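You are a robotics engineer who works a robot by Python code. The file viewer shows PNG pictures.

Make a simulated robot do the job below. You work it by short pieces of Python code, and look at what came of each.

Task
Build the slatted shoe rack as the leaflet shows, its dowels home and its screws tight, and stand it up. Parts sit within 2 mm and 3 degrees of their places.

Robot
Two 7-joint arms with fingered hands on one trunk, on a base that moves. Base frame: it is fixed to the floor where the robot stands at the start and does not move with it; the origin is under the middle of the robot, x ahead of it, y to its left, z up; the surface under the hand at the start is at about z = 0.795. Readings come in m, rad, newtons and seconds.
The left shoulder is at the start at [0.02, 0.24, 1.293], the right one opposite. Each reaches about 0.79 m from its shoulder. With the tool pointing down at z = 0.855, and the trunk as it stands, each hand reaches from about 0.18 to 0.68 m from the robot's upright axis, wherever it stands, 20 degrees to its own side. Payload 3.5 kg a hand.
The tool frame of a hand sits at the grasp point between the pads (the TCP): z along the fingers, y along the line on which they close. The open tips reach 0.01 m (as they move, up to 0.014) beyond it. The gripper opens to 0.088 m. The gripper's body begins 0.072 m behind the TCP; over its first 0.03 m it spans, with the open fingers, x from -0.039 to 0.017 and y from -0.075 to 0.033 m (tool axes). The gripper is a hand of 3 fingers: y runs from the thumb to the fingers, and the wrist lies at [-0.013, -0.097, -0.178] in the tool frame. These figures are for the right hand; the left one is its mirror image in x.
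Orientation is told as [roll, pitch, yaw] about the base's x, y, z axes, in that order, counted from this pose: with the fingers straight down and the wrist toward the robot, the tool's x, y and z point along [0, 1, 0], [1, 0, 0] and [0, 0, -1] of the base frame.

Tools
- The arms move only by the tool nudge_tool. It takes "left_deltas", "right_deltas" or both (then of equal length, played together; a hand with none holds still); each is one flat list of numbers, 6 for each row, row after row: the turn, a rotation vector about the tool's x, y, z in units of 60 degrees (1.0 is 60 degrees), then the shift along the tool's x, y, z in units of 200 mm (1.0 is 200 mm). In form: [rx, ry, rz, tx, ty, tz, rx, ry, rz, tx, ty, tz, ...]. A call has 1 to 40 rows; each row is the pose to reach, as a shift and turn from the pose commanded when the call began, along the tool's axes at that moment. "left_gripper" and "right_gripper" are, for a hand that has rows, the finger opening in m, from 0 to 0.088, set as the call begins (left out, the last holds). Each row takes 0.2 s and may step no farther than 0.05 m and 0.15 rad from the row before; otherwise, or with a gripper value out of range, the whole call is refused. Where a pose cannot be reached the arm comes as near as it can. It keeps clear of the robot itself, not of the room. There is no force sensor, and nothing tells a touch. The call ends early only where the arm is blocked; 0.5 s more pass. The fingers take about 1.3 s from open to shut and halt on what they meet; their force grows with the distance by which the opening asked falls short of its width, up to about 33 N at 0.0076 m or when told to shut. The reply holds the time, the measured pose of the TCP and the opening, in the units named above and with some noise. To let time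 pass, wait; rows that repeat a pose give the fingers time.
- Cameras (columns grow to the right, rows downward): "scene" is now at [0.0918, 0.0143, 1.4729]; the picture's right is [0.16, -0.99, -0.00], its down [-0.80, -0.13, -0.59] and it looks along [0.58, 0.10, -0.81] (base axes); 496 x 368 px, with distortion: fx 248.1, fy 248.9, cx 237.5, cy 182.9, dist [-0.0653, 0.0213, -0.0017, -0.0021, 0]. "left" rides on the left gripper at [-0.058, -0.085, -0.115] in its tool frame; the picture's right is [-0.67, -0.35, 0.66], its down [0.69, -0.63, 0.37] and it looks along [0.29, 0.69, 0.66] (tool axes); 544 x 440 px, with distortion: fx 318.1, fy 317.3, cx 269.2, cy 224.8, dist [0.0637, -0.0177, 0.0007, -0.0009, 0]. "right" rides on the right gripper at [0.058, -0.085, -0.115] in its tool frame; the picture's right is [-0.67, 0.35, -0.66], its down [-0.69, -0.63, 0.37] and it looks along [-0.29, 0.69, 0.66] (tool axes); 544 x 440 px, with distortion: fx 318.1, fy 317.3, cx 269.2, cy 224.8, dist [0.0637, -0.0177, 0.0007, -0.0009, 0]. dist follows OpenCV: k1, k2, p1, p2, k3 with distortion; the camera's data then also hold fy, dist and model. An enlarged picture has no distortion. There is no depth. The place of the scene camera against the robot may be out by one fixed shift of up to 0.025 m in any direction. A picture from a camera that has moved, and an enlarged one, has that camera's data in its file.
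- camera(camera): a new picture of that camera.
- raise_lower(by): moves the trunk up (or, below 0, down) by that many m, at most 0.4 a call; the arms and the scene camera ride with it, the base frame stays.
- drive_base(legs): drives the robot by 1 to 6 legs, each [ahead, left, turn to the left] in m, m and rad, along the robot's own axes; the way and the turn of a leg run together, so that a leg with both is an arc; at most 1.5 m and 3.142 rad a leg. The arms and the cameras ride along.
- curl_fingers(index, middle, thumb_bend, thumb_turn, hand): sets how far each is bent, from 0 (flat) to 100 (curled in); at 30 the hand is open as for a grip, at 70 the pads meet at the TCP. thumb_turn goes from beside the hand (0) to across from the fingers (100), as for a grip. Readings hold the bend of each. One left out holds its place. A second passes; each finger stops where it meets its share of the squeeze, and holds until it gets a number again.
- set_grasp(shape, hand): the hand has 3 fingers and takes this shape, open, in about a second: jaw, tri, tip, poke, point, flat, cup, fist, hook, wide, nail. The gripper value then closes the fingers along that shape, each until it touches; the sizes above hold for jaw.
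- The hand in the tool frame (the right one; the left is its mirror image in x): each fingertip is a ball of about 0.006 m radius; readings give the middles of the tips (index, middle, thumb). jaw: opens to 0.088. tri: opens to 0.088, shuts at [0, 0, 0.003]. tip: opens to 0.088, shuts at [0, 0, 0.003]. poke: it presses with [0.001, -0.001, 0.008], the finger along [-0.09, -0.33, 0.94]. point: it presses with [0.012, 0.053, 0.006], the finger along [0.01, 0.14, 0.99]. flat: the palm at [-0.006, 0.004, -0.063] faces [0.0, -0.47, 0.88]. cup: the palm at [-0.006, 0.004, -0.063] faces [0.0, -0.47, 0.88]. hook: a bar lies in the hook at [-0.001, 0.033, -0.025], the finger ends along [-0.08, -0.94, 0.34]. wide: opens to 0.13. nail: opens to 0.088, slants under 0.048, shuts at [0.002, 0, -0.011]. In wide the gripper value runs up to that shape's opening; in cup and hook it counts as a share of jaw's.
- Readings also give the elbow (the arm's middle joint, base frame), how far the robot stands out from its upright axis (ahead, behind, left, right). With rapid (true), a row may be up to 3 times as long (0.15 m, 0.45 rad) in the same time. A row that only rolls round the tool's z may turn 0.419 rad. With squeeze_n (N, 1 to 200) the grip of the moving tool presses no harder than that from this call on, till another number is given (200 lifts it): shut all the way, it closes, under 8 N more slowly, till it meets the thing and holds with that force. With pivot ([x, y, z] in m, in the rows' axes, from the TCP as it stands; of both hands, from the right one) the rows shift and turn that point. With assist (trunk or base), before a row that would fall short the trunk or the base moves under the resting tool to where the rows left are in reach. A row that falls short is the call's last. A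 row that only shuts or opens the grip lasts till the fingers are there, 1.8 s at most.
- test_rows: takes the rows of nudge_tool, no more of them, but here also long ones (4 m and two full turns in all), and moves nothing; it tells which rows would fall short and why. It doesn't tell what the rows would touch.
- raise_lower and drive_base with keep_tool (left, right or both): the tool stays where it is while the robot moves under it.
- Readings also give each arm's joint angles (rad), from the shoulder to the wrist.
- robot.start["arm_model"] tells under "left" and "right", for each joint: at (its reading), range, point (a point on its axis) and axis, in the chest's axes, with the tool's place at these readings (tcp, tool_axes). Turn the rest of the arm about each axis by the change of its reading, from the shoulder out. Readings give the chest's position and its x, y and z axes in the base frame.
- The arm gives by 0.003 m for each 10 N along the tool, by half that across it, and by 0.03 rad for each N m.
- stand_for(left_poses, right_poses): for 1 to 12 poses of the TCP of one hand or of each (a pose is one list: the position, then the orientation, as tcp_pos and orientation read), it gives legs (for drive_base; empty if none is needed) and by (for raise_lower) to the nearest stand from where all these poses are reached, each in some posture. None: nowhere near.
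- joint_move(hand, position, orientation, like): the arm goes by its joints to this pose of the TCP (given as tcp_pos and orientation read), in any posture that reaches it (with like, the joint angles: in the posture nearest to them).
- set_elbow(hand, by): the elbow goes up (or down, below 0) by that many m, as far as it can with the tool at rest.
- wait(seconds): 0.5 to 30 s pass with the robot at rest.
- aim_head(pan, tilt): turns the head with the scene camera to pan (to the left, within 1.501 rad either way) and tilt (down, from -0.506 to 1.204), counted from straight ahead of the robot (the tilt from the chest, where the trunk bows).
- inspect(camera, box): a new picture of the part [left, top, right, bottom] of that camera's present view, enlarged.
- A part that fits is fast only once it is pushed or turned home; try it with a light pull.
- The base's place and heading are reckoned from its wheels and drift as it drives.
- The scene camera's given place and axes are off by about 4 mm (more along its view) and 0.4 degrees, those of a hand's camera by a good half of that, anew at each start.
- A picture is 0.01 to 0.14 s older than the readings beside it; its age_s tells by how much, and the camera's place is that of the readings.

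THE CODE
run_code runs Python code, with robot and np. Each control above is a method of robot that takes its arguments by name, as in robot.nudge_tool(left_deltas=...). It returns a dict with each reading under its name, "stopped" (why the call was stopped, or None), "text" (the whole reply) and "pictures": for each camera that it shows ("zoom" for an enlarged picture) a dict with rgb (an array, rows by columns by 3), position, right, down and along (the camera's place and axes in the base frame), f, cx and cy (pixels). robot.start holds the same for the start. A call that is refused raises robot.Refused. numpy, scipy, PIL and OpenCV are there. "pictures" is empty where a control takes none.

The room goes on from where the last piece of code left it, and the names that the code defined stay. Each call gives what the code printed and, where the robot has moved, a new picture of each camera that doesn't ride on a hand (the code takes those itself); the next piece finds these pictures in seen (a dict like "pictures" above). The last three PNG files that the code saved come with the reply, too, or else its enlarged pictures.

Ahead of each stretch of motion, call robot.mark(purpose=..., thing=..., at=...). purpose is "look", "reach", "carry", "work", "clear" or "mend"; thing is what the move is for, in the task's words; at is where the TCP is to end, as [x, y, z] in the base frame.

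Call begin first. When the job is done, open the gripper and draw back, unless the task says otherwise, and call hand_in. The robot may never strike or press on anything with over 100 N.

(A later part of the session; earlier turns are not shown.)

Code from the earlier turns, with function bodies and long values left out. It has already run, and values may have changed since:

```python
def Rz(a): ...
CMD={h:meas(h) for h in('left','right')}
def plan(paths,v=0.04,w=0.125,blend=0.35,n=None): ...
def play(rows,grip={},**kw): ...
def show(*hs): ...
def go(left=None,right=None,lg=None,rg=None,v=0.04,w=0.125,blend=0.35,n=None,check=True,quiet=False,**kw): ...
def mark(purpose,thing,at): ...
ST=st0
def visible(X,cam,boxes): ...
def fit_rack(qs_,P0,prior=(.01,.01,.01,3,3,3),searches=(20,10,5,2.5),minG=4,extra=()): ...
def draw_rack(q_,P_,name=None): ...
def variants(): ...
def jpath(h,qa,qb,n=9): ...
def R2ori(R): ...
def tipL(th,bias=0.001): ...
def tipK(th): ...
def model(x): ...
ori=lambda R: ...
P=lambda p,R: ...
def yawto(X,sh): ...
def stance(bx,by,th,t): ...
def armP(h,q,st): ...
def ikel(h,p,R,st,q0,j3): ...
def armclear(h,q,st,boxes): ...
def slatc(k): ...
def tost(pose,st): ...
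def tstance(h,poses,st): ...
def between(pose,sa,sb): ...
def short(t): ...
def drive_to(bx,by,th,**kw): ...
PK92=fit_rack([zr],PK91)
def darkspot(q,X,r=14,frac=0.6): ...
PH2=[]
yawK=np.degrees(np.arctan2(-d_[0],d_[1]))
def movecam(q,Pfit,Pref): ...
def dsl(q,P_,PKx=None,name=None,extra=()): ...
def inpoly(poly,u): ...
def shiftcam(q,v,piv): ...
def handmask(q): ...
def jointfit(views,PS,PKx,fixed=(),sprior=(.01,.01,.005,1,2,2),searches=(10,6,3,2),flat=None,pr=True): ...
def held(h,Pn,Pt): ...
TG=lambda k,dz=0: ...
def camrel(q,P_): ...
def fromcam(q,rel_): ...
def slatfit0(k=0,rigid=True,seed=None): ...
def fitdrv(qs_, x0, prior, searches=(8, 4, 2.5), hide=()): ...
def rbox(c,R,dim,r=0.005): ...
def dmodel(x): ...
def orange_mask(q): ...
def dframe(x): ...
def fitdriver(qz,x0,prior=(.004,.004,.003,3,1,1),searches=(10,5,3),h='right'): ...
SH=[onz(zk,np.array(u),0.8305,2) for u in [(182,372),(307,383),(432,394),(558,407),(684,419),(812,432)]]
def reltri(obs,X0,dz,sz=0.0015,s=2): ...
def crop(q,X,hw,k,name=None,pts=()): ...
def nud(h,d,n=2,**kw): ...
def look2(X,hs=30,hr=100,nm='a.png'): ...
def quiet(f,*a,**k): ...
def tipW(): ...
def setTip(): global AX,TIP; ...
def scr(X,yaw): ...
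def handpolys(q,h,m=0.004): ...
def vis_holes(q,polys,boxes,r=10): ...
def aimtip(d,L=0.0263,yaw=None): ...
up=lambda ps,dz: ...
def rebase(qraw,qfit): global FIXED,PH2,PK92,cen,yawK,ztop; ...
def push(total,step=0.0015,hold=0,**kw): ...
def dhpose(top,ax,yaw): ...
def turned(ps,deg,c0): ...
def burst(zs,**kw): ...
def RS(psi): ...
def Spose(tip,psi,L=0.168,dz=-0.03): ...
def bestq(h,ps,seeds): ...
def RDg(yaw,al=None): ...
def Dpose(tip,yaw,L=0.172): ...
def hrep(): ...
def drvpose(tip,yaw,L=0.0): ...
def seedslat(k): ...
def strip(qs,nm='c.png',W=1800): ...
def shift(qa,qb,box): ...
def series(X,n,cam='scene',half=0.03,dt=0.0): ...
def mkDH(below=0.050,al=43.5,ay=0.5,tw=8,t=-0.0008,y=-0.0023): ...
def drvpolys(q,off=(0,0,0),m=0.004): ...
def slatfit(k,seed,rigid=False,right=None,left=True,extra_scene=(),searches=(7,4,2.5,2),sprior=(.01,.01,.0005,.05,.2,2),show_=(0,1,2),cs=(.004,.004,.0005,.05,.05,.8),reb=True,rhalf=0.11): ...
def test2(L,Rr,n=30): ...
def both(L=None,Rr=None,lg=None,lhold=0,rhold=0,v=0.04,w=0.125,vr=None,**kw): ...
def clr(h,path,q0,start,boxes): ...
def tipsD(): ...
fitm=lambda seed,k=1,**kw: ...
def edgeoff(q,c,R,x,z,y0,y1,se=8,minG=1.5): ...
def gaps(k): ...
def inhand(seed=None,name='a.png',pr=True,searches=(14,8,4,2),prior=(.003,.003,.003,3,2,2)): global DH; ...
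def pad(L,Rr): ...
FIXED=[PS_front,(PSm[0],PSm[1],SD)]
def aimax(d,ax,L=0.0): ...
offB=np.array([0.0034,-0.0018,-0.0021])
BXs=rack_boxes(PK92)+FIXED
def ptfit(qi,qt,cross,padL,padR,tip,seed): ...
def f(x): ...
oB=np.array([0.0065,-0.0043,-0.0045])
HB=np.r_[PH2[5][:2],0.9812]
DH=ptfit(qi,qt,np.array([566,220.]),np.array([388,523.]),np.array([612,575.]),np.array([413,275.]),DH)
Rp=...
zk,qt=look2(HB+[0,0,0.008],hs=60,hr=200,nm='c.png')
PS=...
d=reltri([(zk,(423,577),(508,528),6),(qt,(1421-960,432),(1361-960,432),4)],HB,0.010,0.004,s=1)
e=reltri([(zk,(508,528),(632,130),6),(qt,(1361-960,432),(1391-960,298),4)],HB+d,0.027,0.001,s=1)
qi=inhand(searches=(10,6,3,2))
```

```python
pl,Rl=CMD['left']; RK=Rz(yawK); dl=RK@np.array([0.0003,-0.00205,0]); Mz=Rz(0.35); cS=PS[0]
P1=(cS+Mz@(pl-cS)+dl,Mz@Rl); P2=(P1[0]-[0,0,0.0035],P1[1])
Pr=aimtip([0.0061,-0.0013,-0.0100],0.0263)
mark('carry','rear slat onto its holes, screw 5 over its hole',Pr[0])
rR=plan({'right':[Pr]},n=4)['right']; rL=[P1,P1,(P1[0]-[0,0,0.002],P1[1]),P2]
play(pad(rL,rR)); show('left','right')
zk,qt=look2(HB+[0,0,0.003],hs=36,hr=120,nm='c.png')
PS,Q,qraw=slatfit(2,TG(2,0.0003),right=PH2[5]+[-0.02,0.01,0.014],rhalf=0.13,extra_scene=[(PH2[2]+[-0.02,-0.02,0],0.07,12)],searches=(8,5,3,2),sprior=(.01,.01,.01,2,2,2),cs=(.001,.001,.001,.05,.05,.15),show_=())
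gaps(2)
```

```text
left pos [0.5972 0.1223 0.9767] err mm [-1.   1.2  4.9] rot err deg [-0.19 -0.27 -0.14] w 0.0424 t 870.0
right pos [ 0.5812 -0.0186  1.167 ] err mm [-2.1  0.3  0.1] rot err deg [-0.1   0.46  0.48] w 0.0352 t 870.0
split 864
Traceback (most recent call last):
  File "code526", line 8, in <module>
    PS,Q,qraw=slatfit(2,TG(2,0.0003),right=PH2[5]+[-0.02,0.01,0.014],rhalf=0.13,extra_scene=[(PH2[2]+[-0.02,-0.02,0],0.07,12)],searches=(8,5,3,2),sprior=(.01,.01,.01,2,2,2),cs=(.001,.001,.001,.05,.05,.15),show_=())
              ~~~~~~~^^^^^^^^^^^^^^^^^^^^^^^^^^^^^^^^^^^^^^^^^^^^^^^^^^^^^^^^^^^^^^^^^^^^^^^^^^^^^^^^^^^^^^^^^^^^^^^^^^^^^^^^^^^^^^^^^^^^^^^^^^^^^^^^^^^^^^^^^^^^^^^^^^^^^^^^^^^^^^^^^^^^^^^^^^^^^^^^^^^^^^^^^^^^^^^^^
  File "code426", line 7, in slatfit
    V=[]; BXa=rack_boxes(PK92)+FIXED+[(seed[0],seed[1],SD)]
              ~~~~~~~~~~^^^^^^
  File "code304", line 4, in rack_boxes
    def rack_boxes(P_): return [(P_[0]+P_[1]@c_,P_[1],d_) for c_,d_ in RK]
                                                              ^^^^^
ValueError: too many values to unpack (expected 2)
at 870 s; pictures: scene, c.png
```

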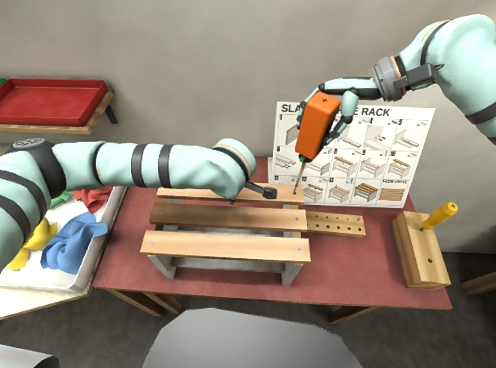

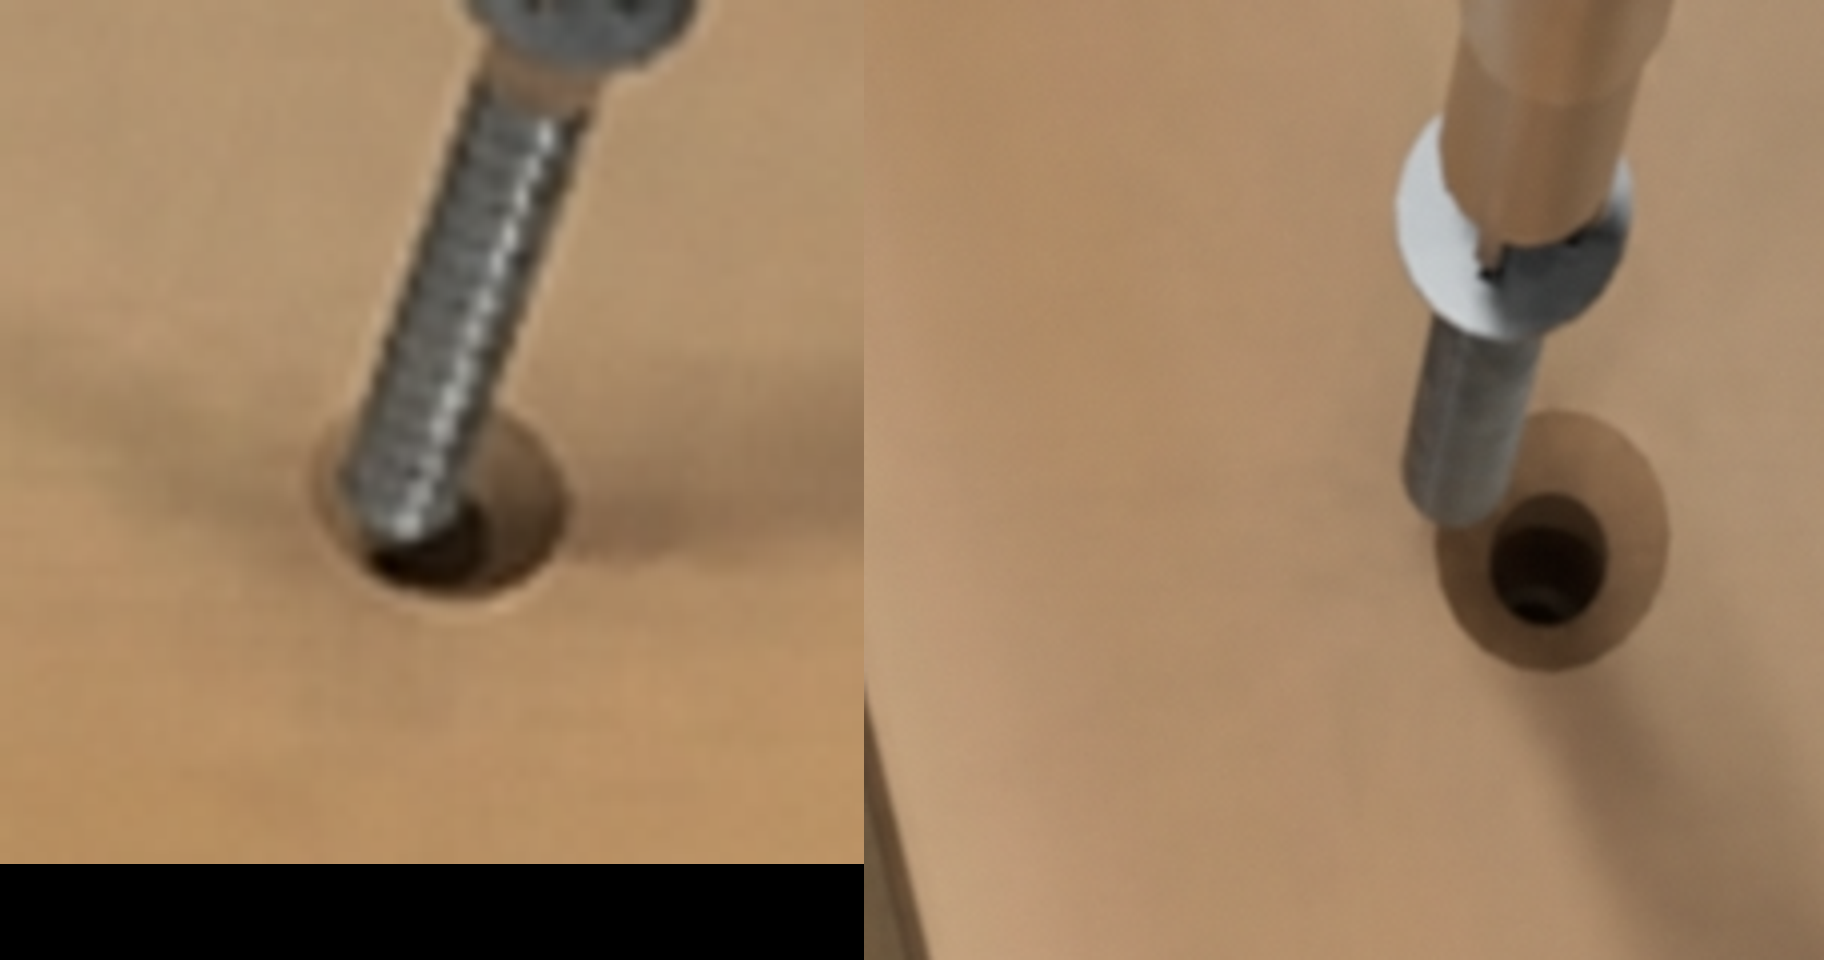

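```python
RK=[(PK92[1].T@(b[0]-PK92[0]),b[2]) for b in BXs[:-len(FIXED)]]; print(RK)
d=reltri([(zk,(441,502),(398,520),6),(qt,(1553-864,540),(1455-864,482),4)],HB,0.003,0.003,s=1)
PS,Q,qraw=slatfit(2,TG(2,0.0003),right=PH2[5]+[-0.02,0.01,0.014],rhalf=0.13,extra_scene=[(PH2[2]+[-0.02,-0.02,0],0.07,12)],searches=(8,5,3,2),sprior=(.01,.01,.01,2,2,2),cs=(.001,.001,.001,.05,.05,.15),show_=())
gaps(2)
```

```text
[(array([0., 0., 0.]), (0.172, 0.192, 0.018)), (array([-0.    , -0.    , -0.2992]), (0.172, 0.192, 0.018)), (array([-0.0362,  0.0462, -0.1496]), (0.018, 0.058, 0.2812)), (array([-0.0362, -0.0462, -0.1496]), (0.018, 0.058, 0.2812))]
delta mm [-2.86  2.54  3.36] res [ 0.1  0.1  0.1 -0.1  0.1]
inl 1290 / 1294 slat [0.5937 0.131  0.9757] rot [ 0.16 -0.87 -0.12] {'l': [-0.56, 1.16, 1.82, 0.11, -0.16, 0.01], 'r': [-0.07, -1.59, 4.24, 0.07, 0.11, 0.55], 's': [0.17, 0.29, -0.21, 0.02, 0.02, -0.03]}
holes used [0, 0, 0, 0, 0]
A err mm [-0.1  0.2  2.6] B err mm [-0.9  0.4  1.3]
A slat edge [ 1.29  0.12 24.  ] fixed slat edge [ 1.12  0.11 24.  ] rel 0.18
B slat edge [-0.12  0.12 24.  ] fixed slat edge [ 0.77  0.11 24.  ] rel -0.88
at 870 s; pictures: a.png, b.png
```

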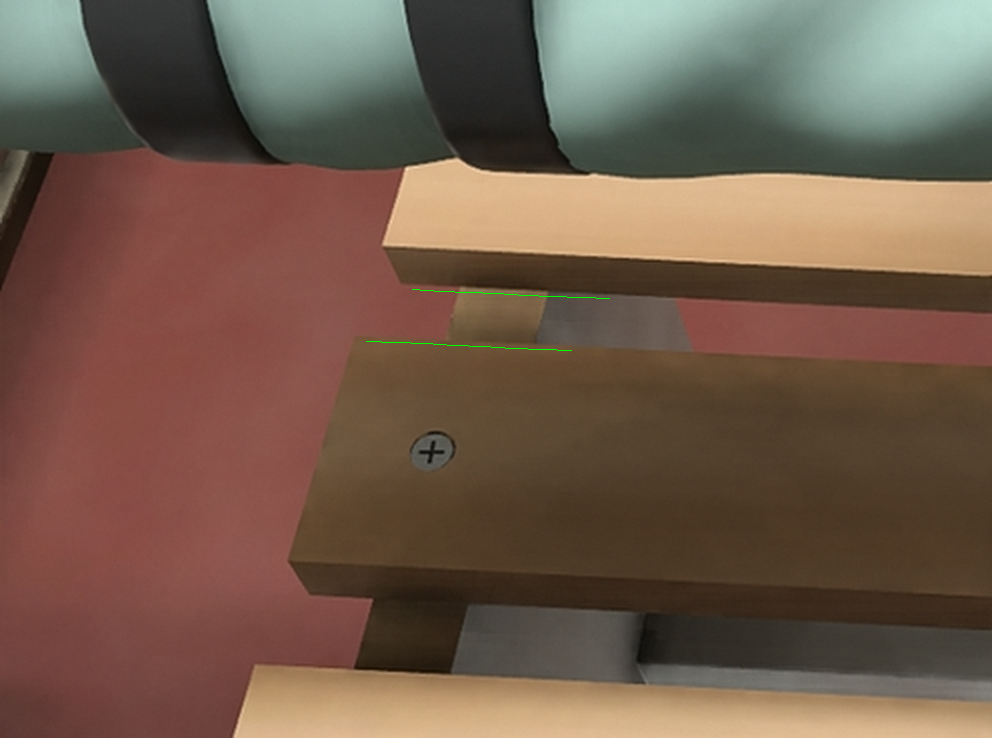

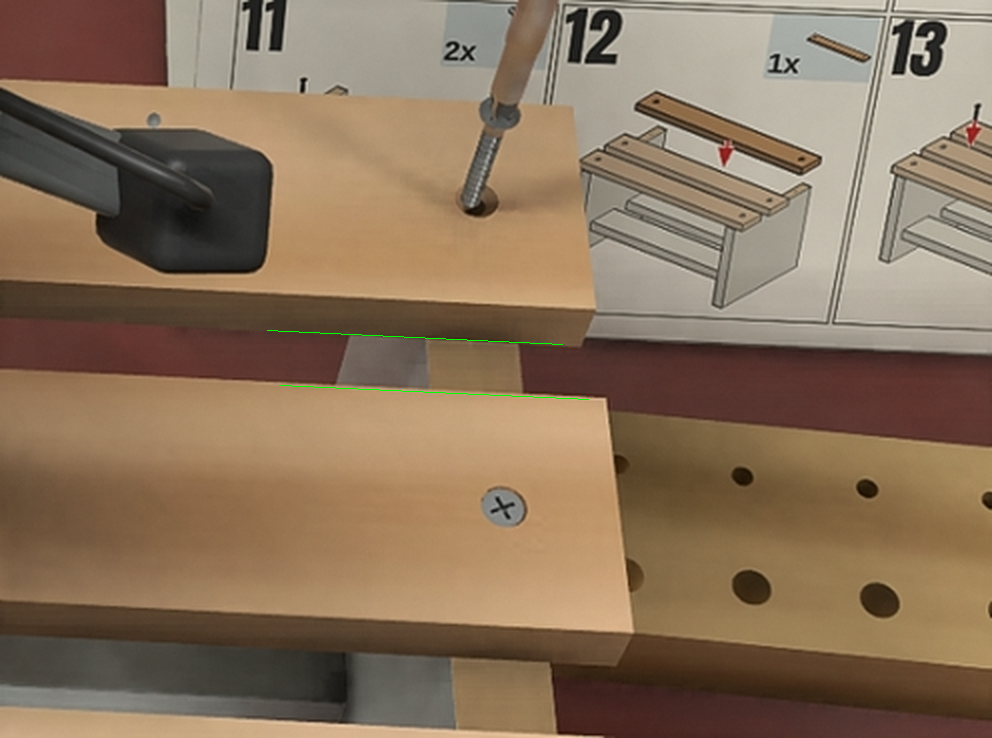

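```python
p0,R0s=CMD['right']; Pr=(p0+[-d[0],-d[1],-0.002],R0s)
go(right=[Pr],n=2)
zk,qt=look2(HB+[0,0,0.003],hs=36,hr=120,nm='c.png'); print(ST['right_fingertips'])
```

```text
right pos [ 0.5852 -0.0204  1.166 ] err mm [-1.   1.1  1.1] rot err deg [-0.1   0.46  0.48] w 0.0352 t 870.6
split 864
[[0.0058, 0.0233, 0.0041], [-0.0086, 0.0248, 0.0033], [-0.0016, -0.0277, 0.0025]]
at 871 s; pictures: scene, c.png
```

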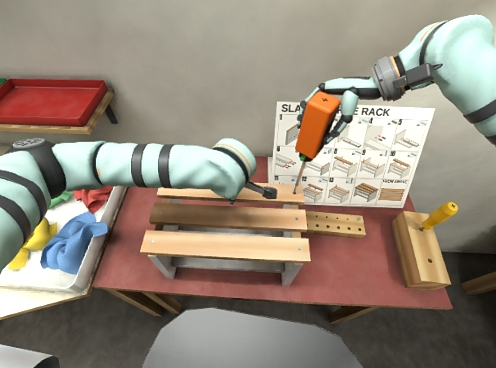

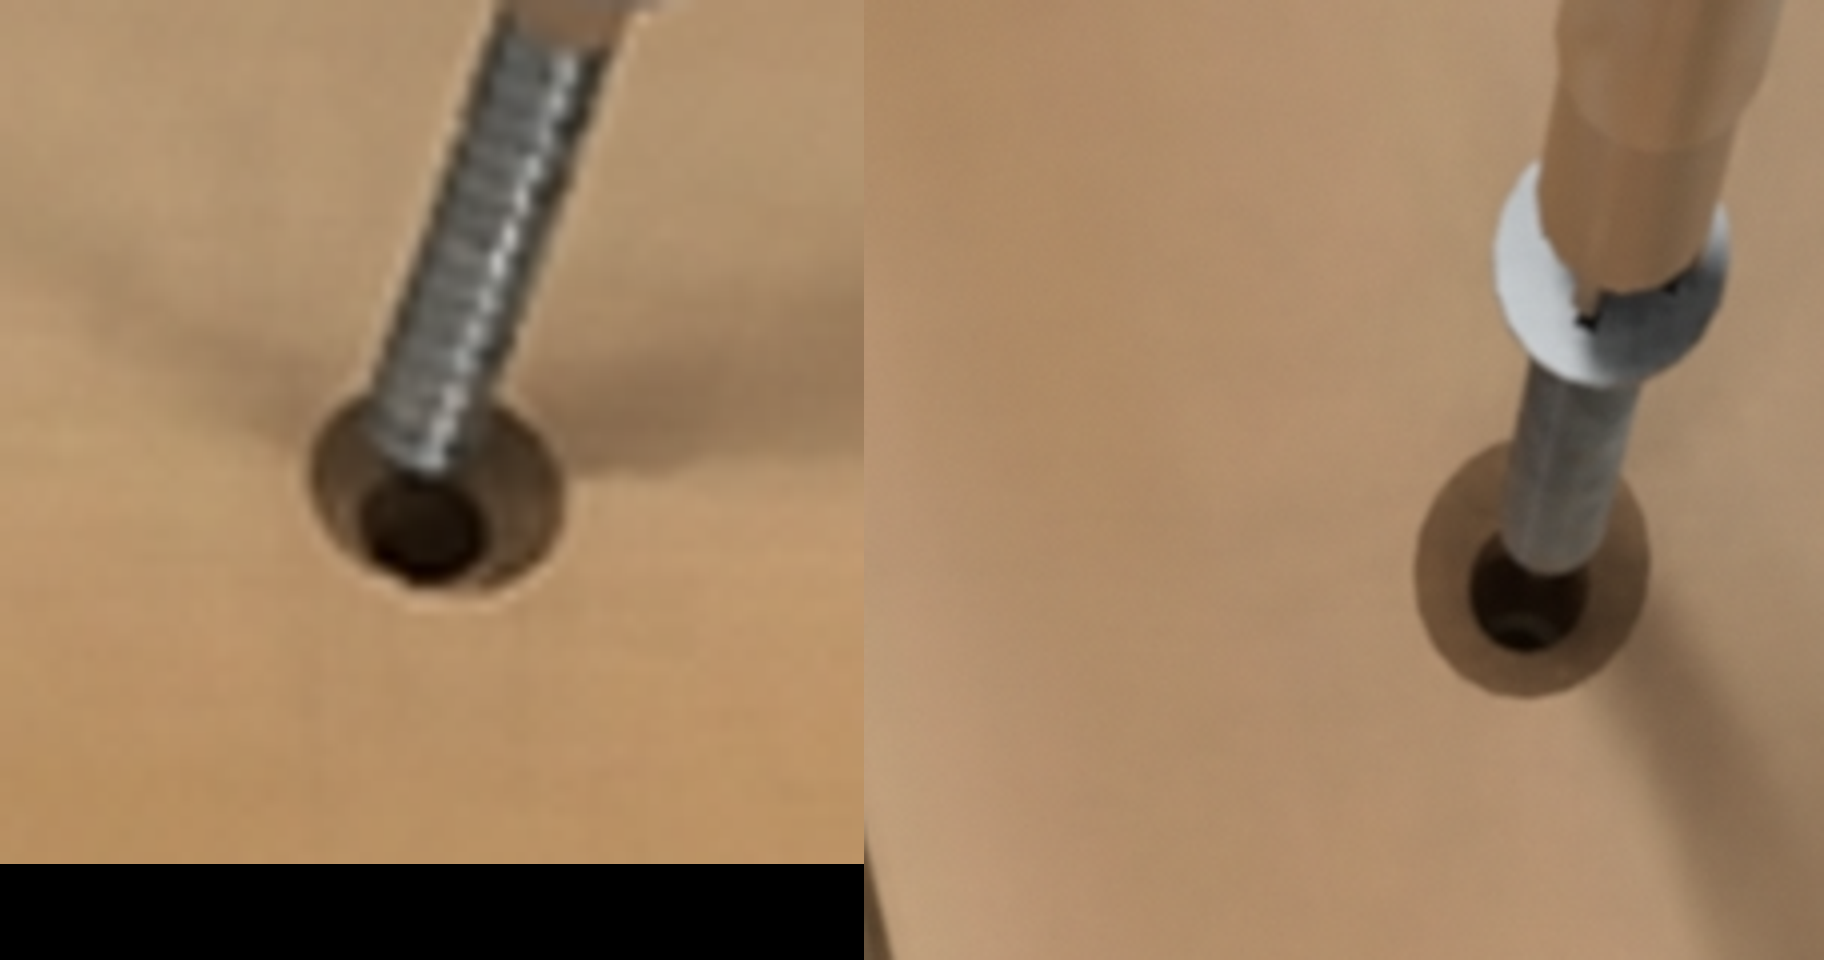

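```python
d=reltri([(zk,(438,490),(424,455),6),(qt,(1532-864,568),(1552-864,530),4)],HB,0.0013,0.003,s=1)
p0,R0s=CMD['right']; p0=p0-[d[0],d[1],0]
mark('carry','screw 5 into the right hole of the rear slat',p0-[0,0,0.015])
burst([1.2,3.5,6])
zk,qt=look2(HB+[0,0,0.003],hs=36,hr=120,nm='c.png')
```

```text
delta mm [0.95 0.54 0.88] res [-0.5 -0.5 -0.2  0.4 -0.1]
right pos [ 0.5848 -0.0213  1.1603] err mm [-0.4  0.7  1.4] rot err deg [-0.1   0.46  0.48] w 0.0347 t 871.7
[[0.0058, 0.0233, 0.0041], [-0.0086, 0.0248, 0.0033], [-0.001, -0.0263, 0.0019]]
split 864
at 872 s; pictures: scene, c.png
```

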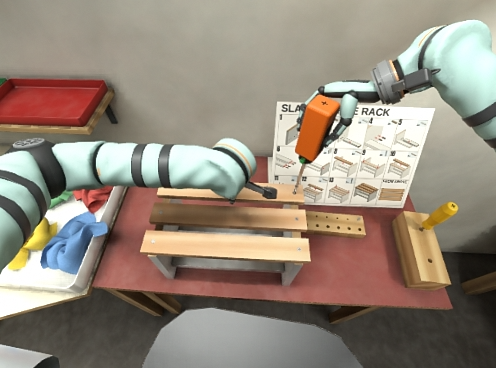

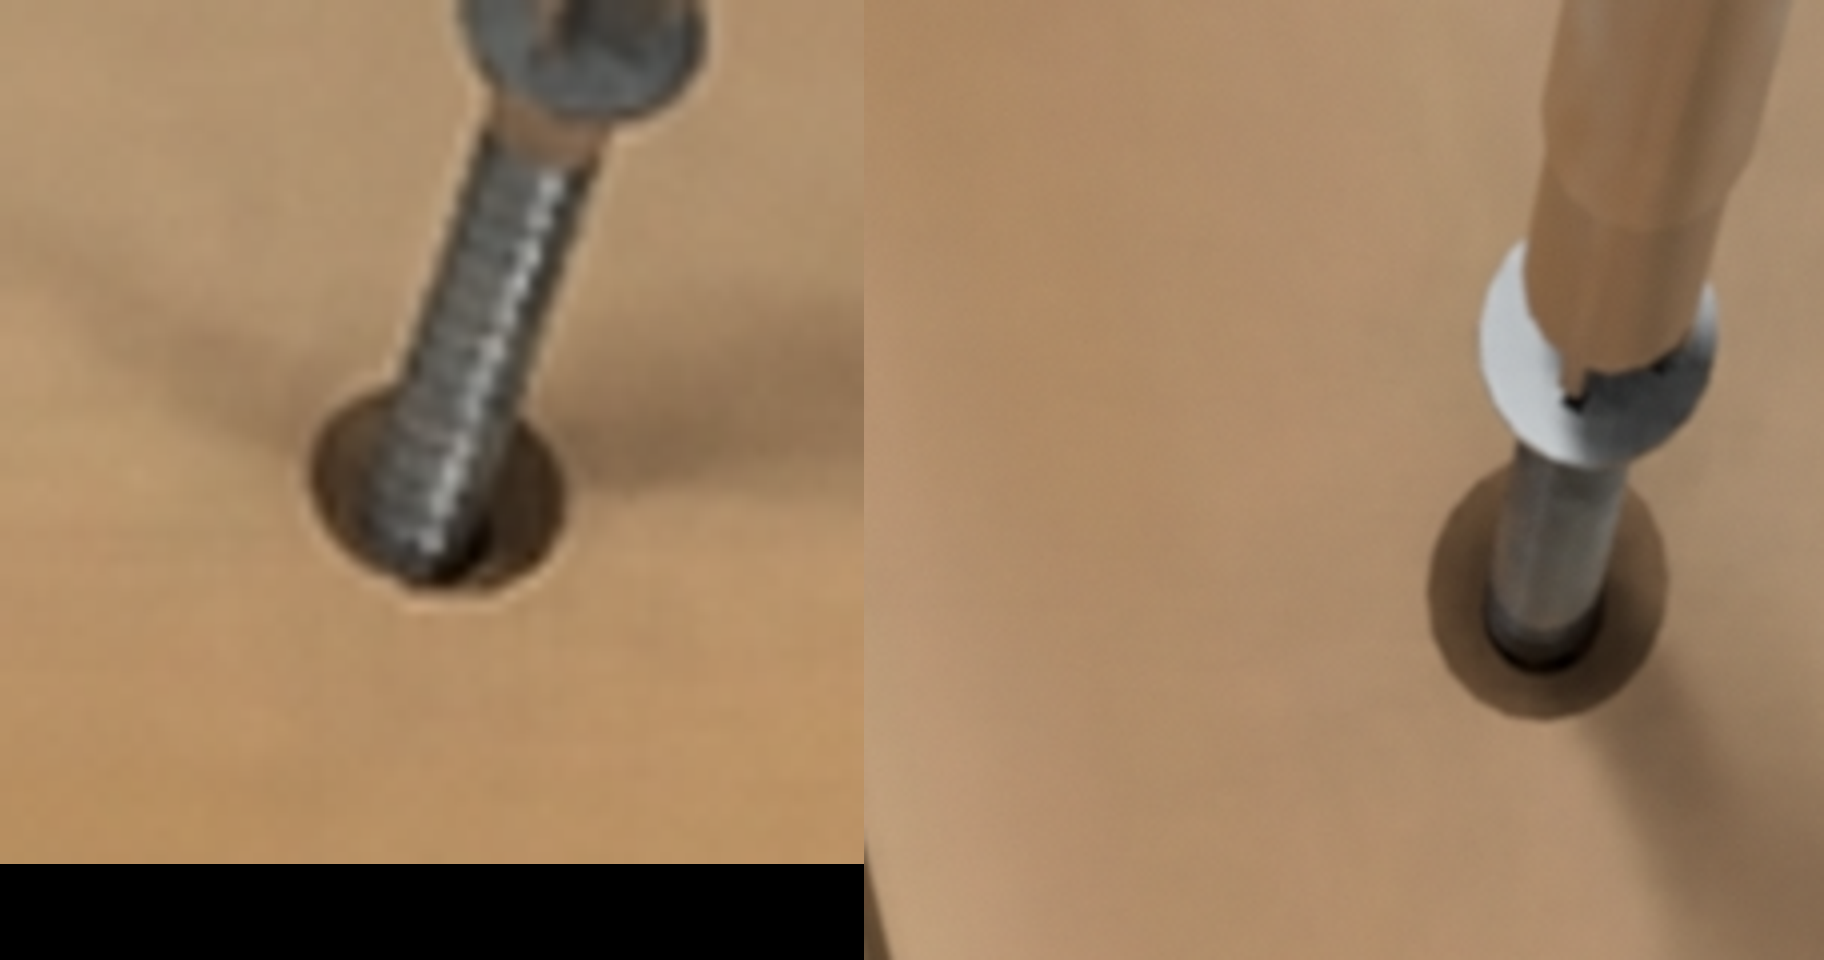

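```python
burst([9,12,14.8])
zk,qt=look2(HB+[0,0,0.005],hs=36,hr=120,nm='c.png')
qi=inhand(searches=(10,6,3,2)); hrep()
```

```text
right pos [ 0.5849 -0.0223  1.1506] err mm [-0.3 -0.3  0.5] rot err deg [-0.1   0.46  0.48] w 0.0357 t 873.5
[[0.0054, 0.0235, 0.0036], [-0.0086, 0.0248, 0.0033], [-0.0024, -0.0273, 0.0022]]
split 864
  inliers [[(152, 153)]]
873.5 pinch below top 65.2 off t,y [-4.  -1.7] alpha 35.35 ay -0.70 twist 7.3 tip [-95.8  -3.6 129.8] world tilt [-0.42  0.78]
at 873 s; pictures: scene, c.png, a.png
```

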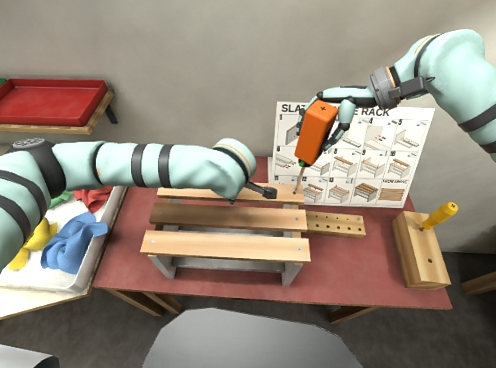

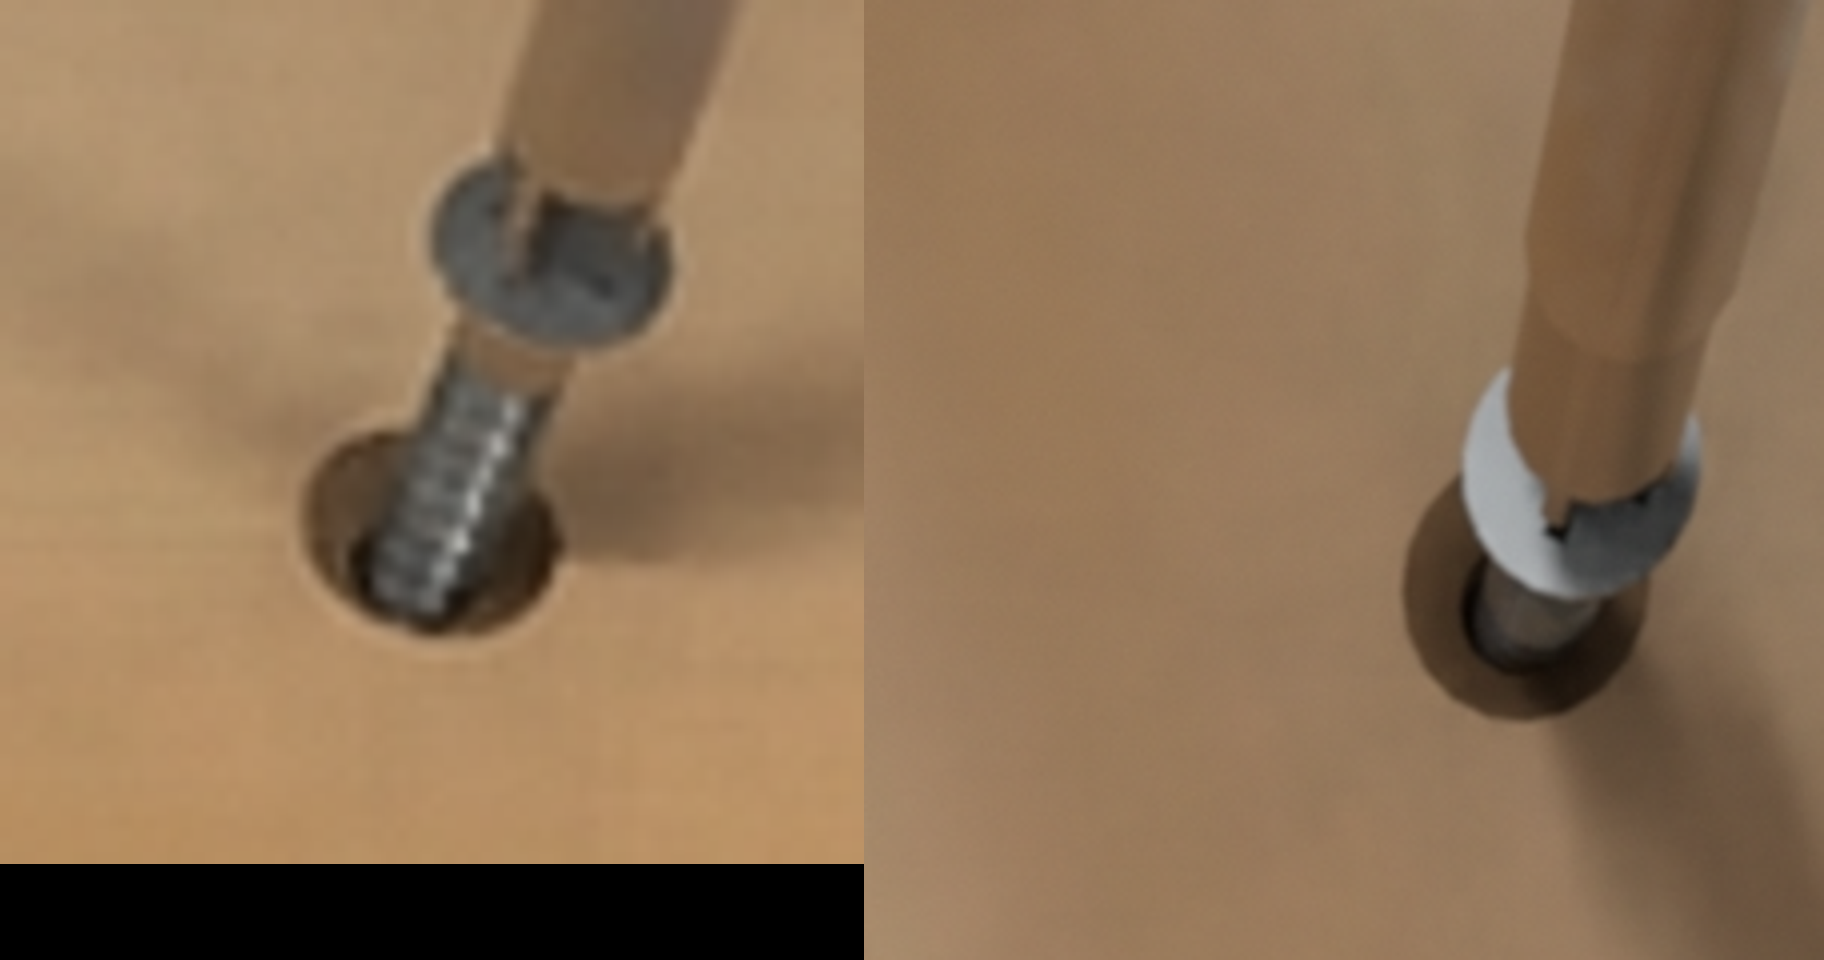

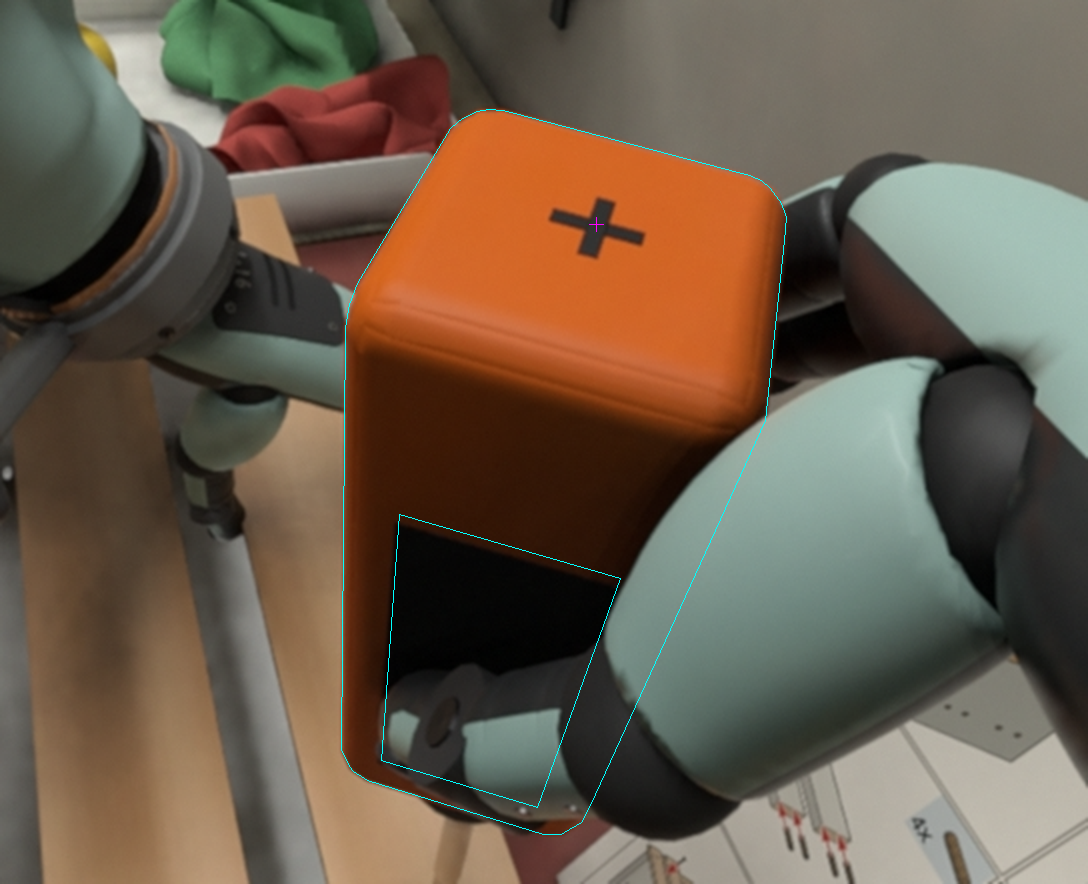

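```python
e=reltri([(zk,(432,531),(550,252),6),(qt,(1524-864,592),(1581-864,474),4)],HB,0.0135,0.003,s=1)
gaps(2)
```

```text
delta mm [ 0.55 -1.26 15.08] res [ 0.4  0.6  0.2 -0.4  0.5]
A slat edge [ 1.18  0.12 24.  ] fixed slat edge [ 1.11  0.   24.  ] rel 0.06
B slat edge [-0.12  0.12 24.  ] fixed slat edge [ 0.77  0.11 24.  ] rel -0.88
at 873 s; pictures: a.png, b.png
```

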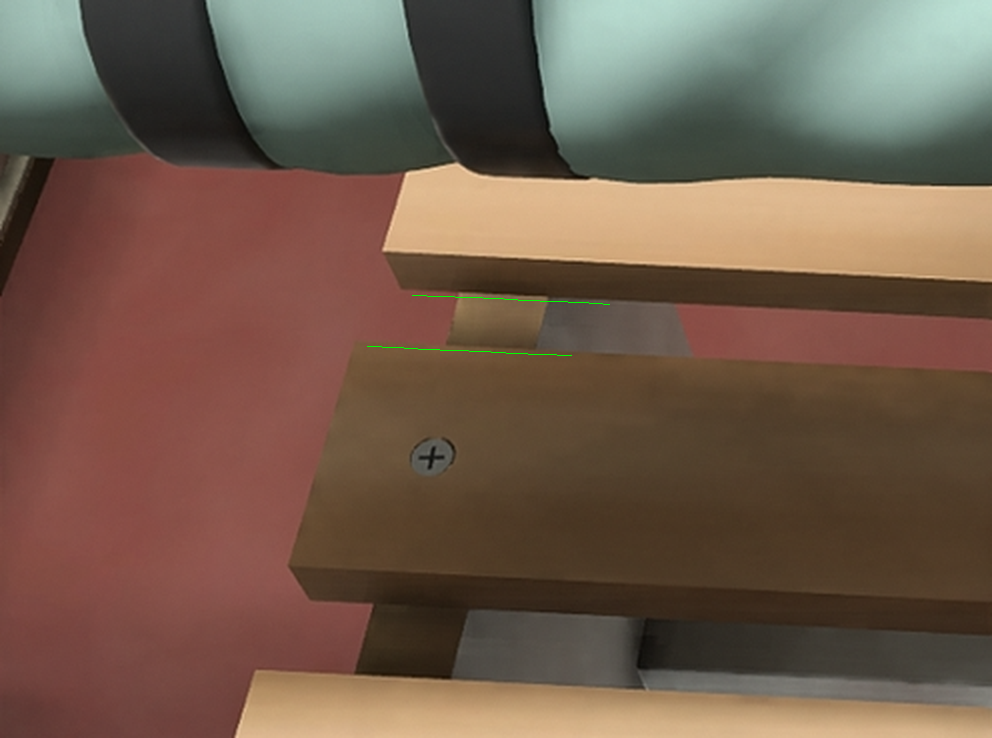

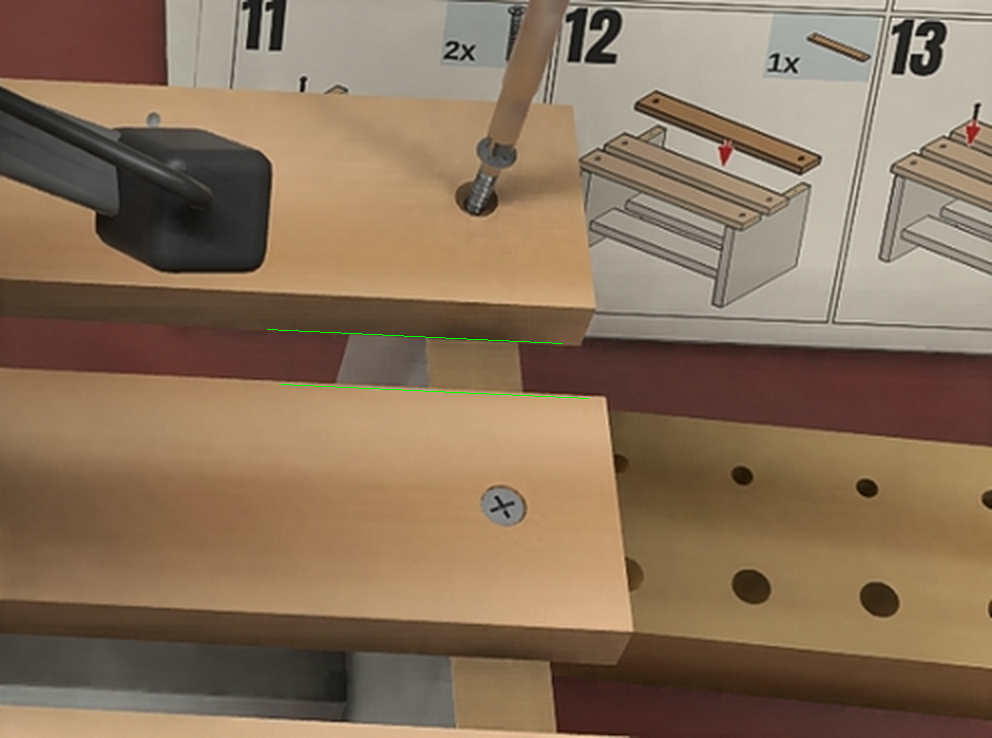

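```python
p0,R0s=CMD['right']; p0=p0+[-0.0002,0.0011,0]
mark('work','drive screw 5 into the rear slat and side panel',p0-[0,0,0.02])
burst([0,1,3,5,7,8,8.5,9,9.35,9.7,10.05,10.4,10.75,11.1],squeeze_n=200)
zk,qt=look2(HB+[0,0,0.005],hs=36,hr=120,nm='c.png')
```

```text
right pos [ 0.5836 -0.0186  1.1451] err mm [-1.4  2.3  6.1] rot err deg [-0.12  0.22  0.65] w 0.035 t 876.7
[[0.0061, 0.0228, 0.0037], [-0.0086, 0.0248, 0.0033], [-0.0023, -0.0261, 0.0019]]
split 864
at 877 s; pictures: scene, c.png
```

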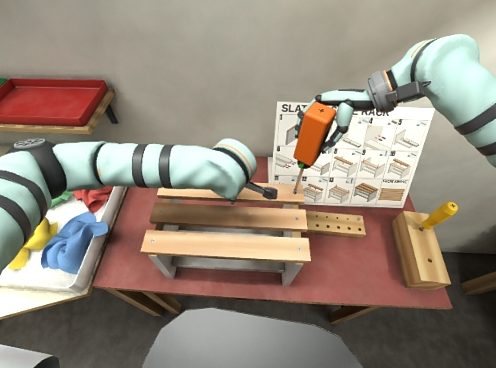

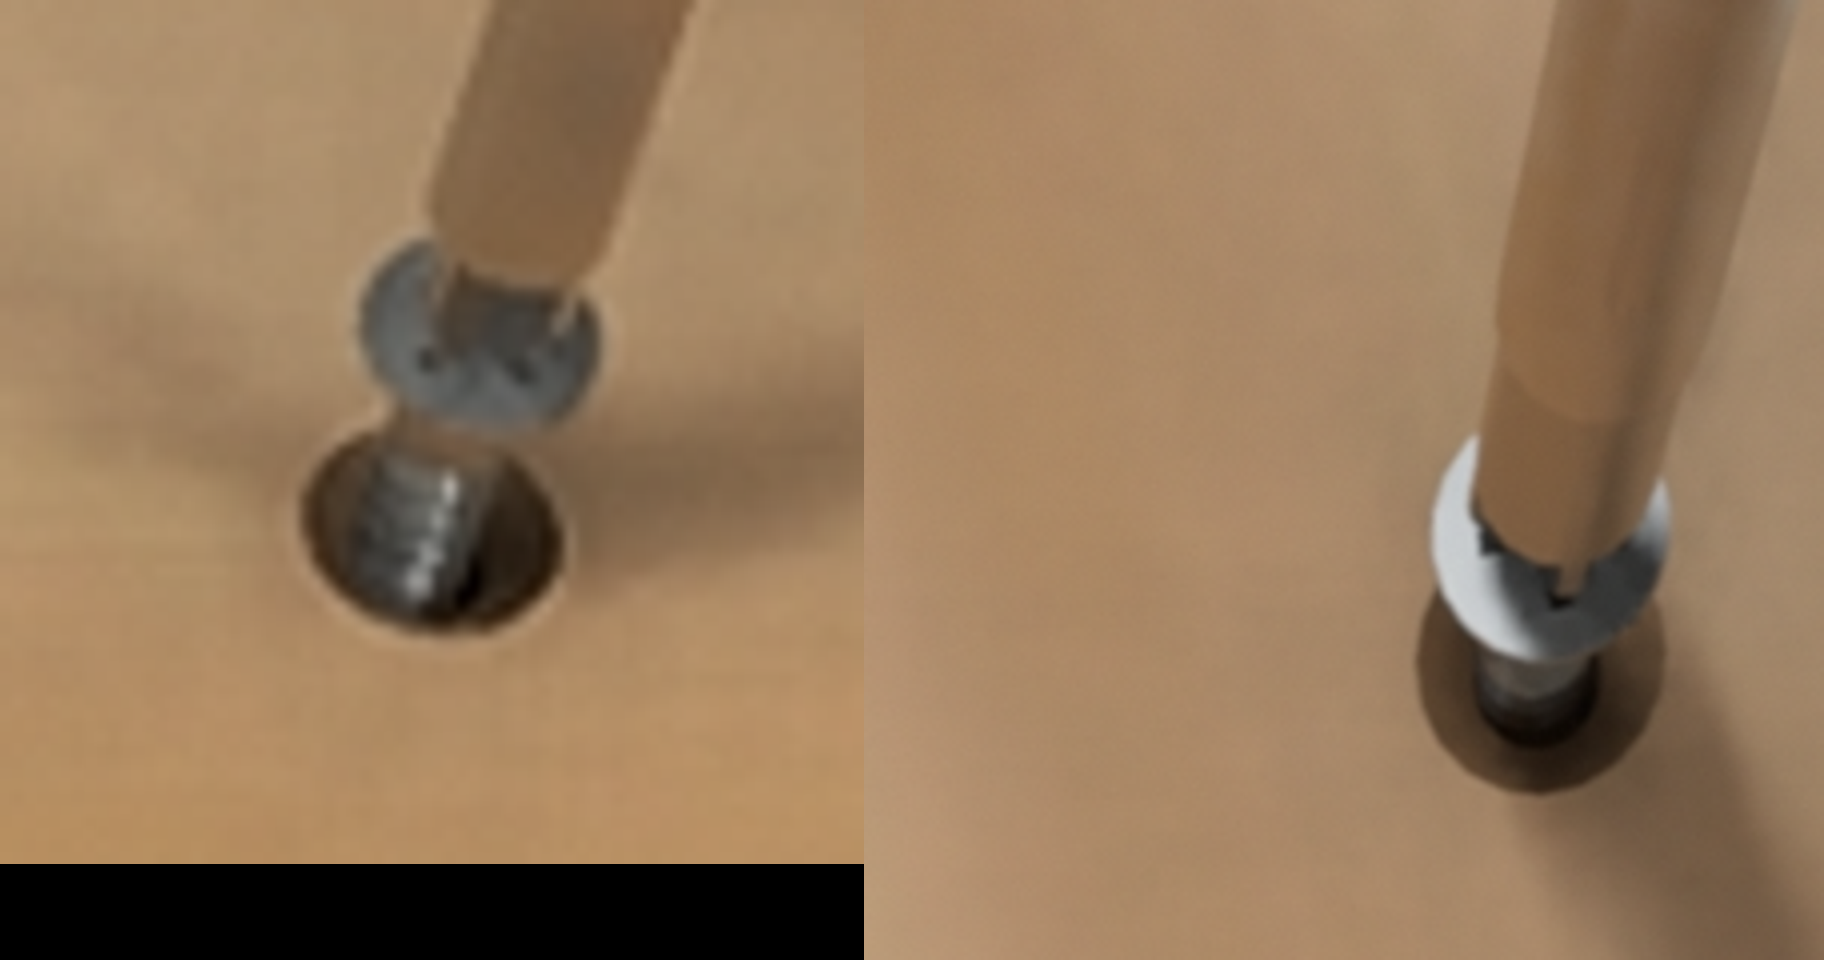

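```python
e=reltri([(zk,(432,531),(480,335),6),(qt,(1541-864,667),(1550-864,536),4)],HB,0.011,0.003,s=1)
pl,Rl=CMD['left']; zs=np.arange(11.45,21.1,0.35); ex=Rz(yawK)[:,0]
rR=[(p0-[0,0,z/1000],R0s) for z in zs]
rL=[(pl-ex*0.002*min(1,i/6),Rz(0.5*min(1,i/6))@Rl) for i in range(1,len(zs)+1)]
play({'left':rL,'right':rR}); show('left','right')
zk,qt=look2(HB+[0,0,0.003],hs=36,hr=120,nm='c.png'); gaps(2)
```

```text
delta mm [-0.18  0.58 11.65] res [ 0.2  0.2  0.1 -0.1  0.2]
left pos [0.5943 0.1222 0.9753] err mm [-1.9  0.9  3.5] rot err deg [-0.2  -0.39 -0.18] w 0.0424 t 886.5
right pos [ 0.5854 -0.021   1.1368] err mm [ 0.4 -0.1  7.6] rot err deg [0.2  0.19 0.71] w 0.0356 t 886.5
split 864
A slat edge [-3.38  0.   24.  ] fixed slat edge [ 1.22  0.   24.  ] rel -4.60
B slat edge [-0.23  0.23 24.  ] fixed slat edge [ 0.77  0.11 24.  ] rel -1.00
at 888 s; pictures: scene, c.png, a.png, b.png
```

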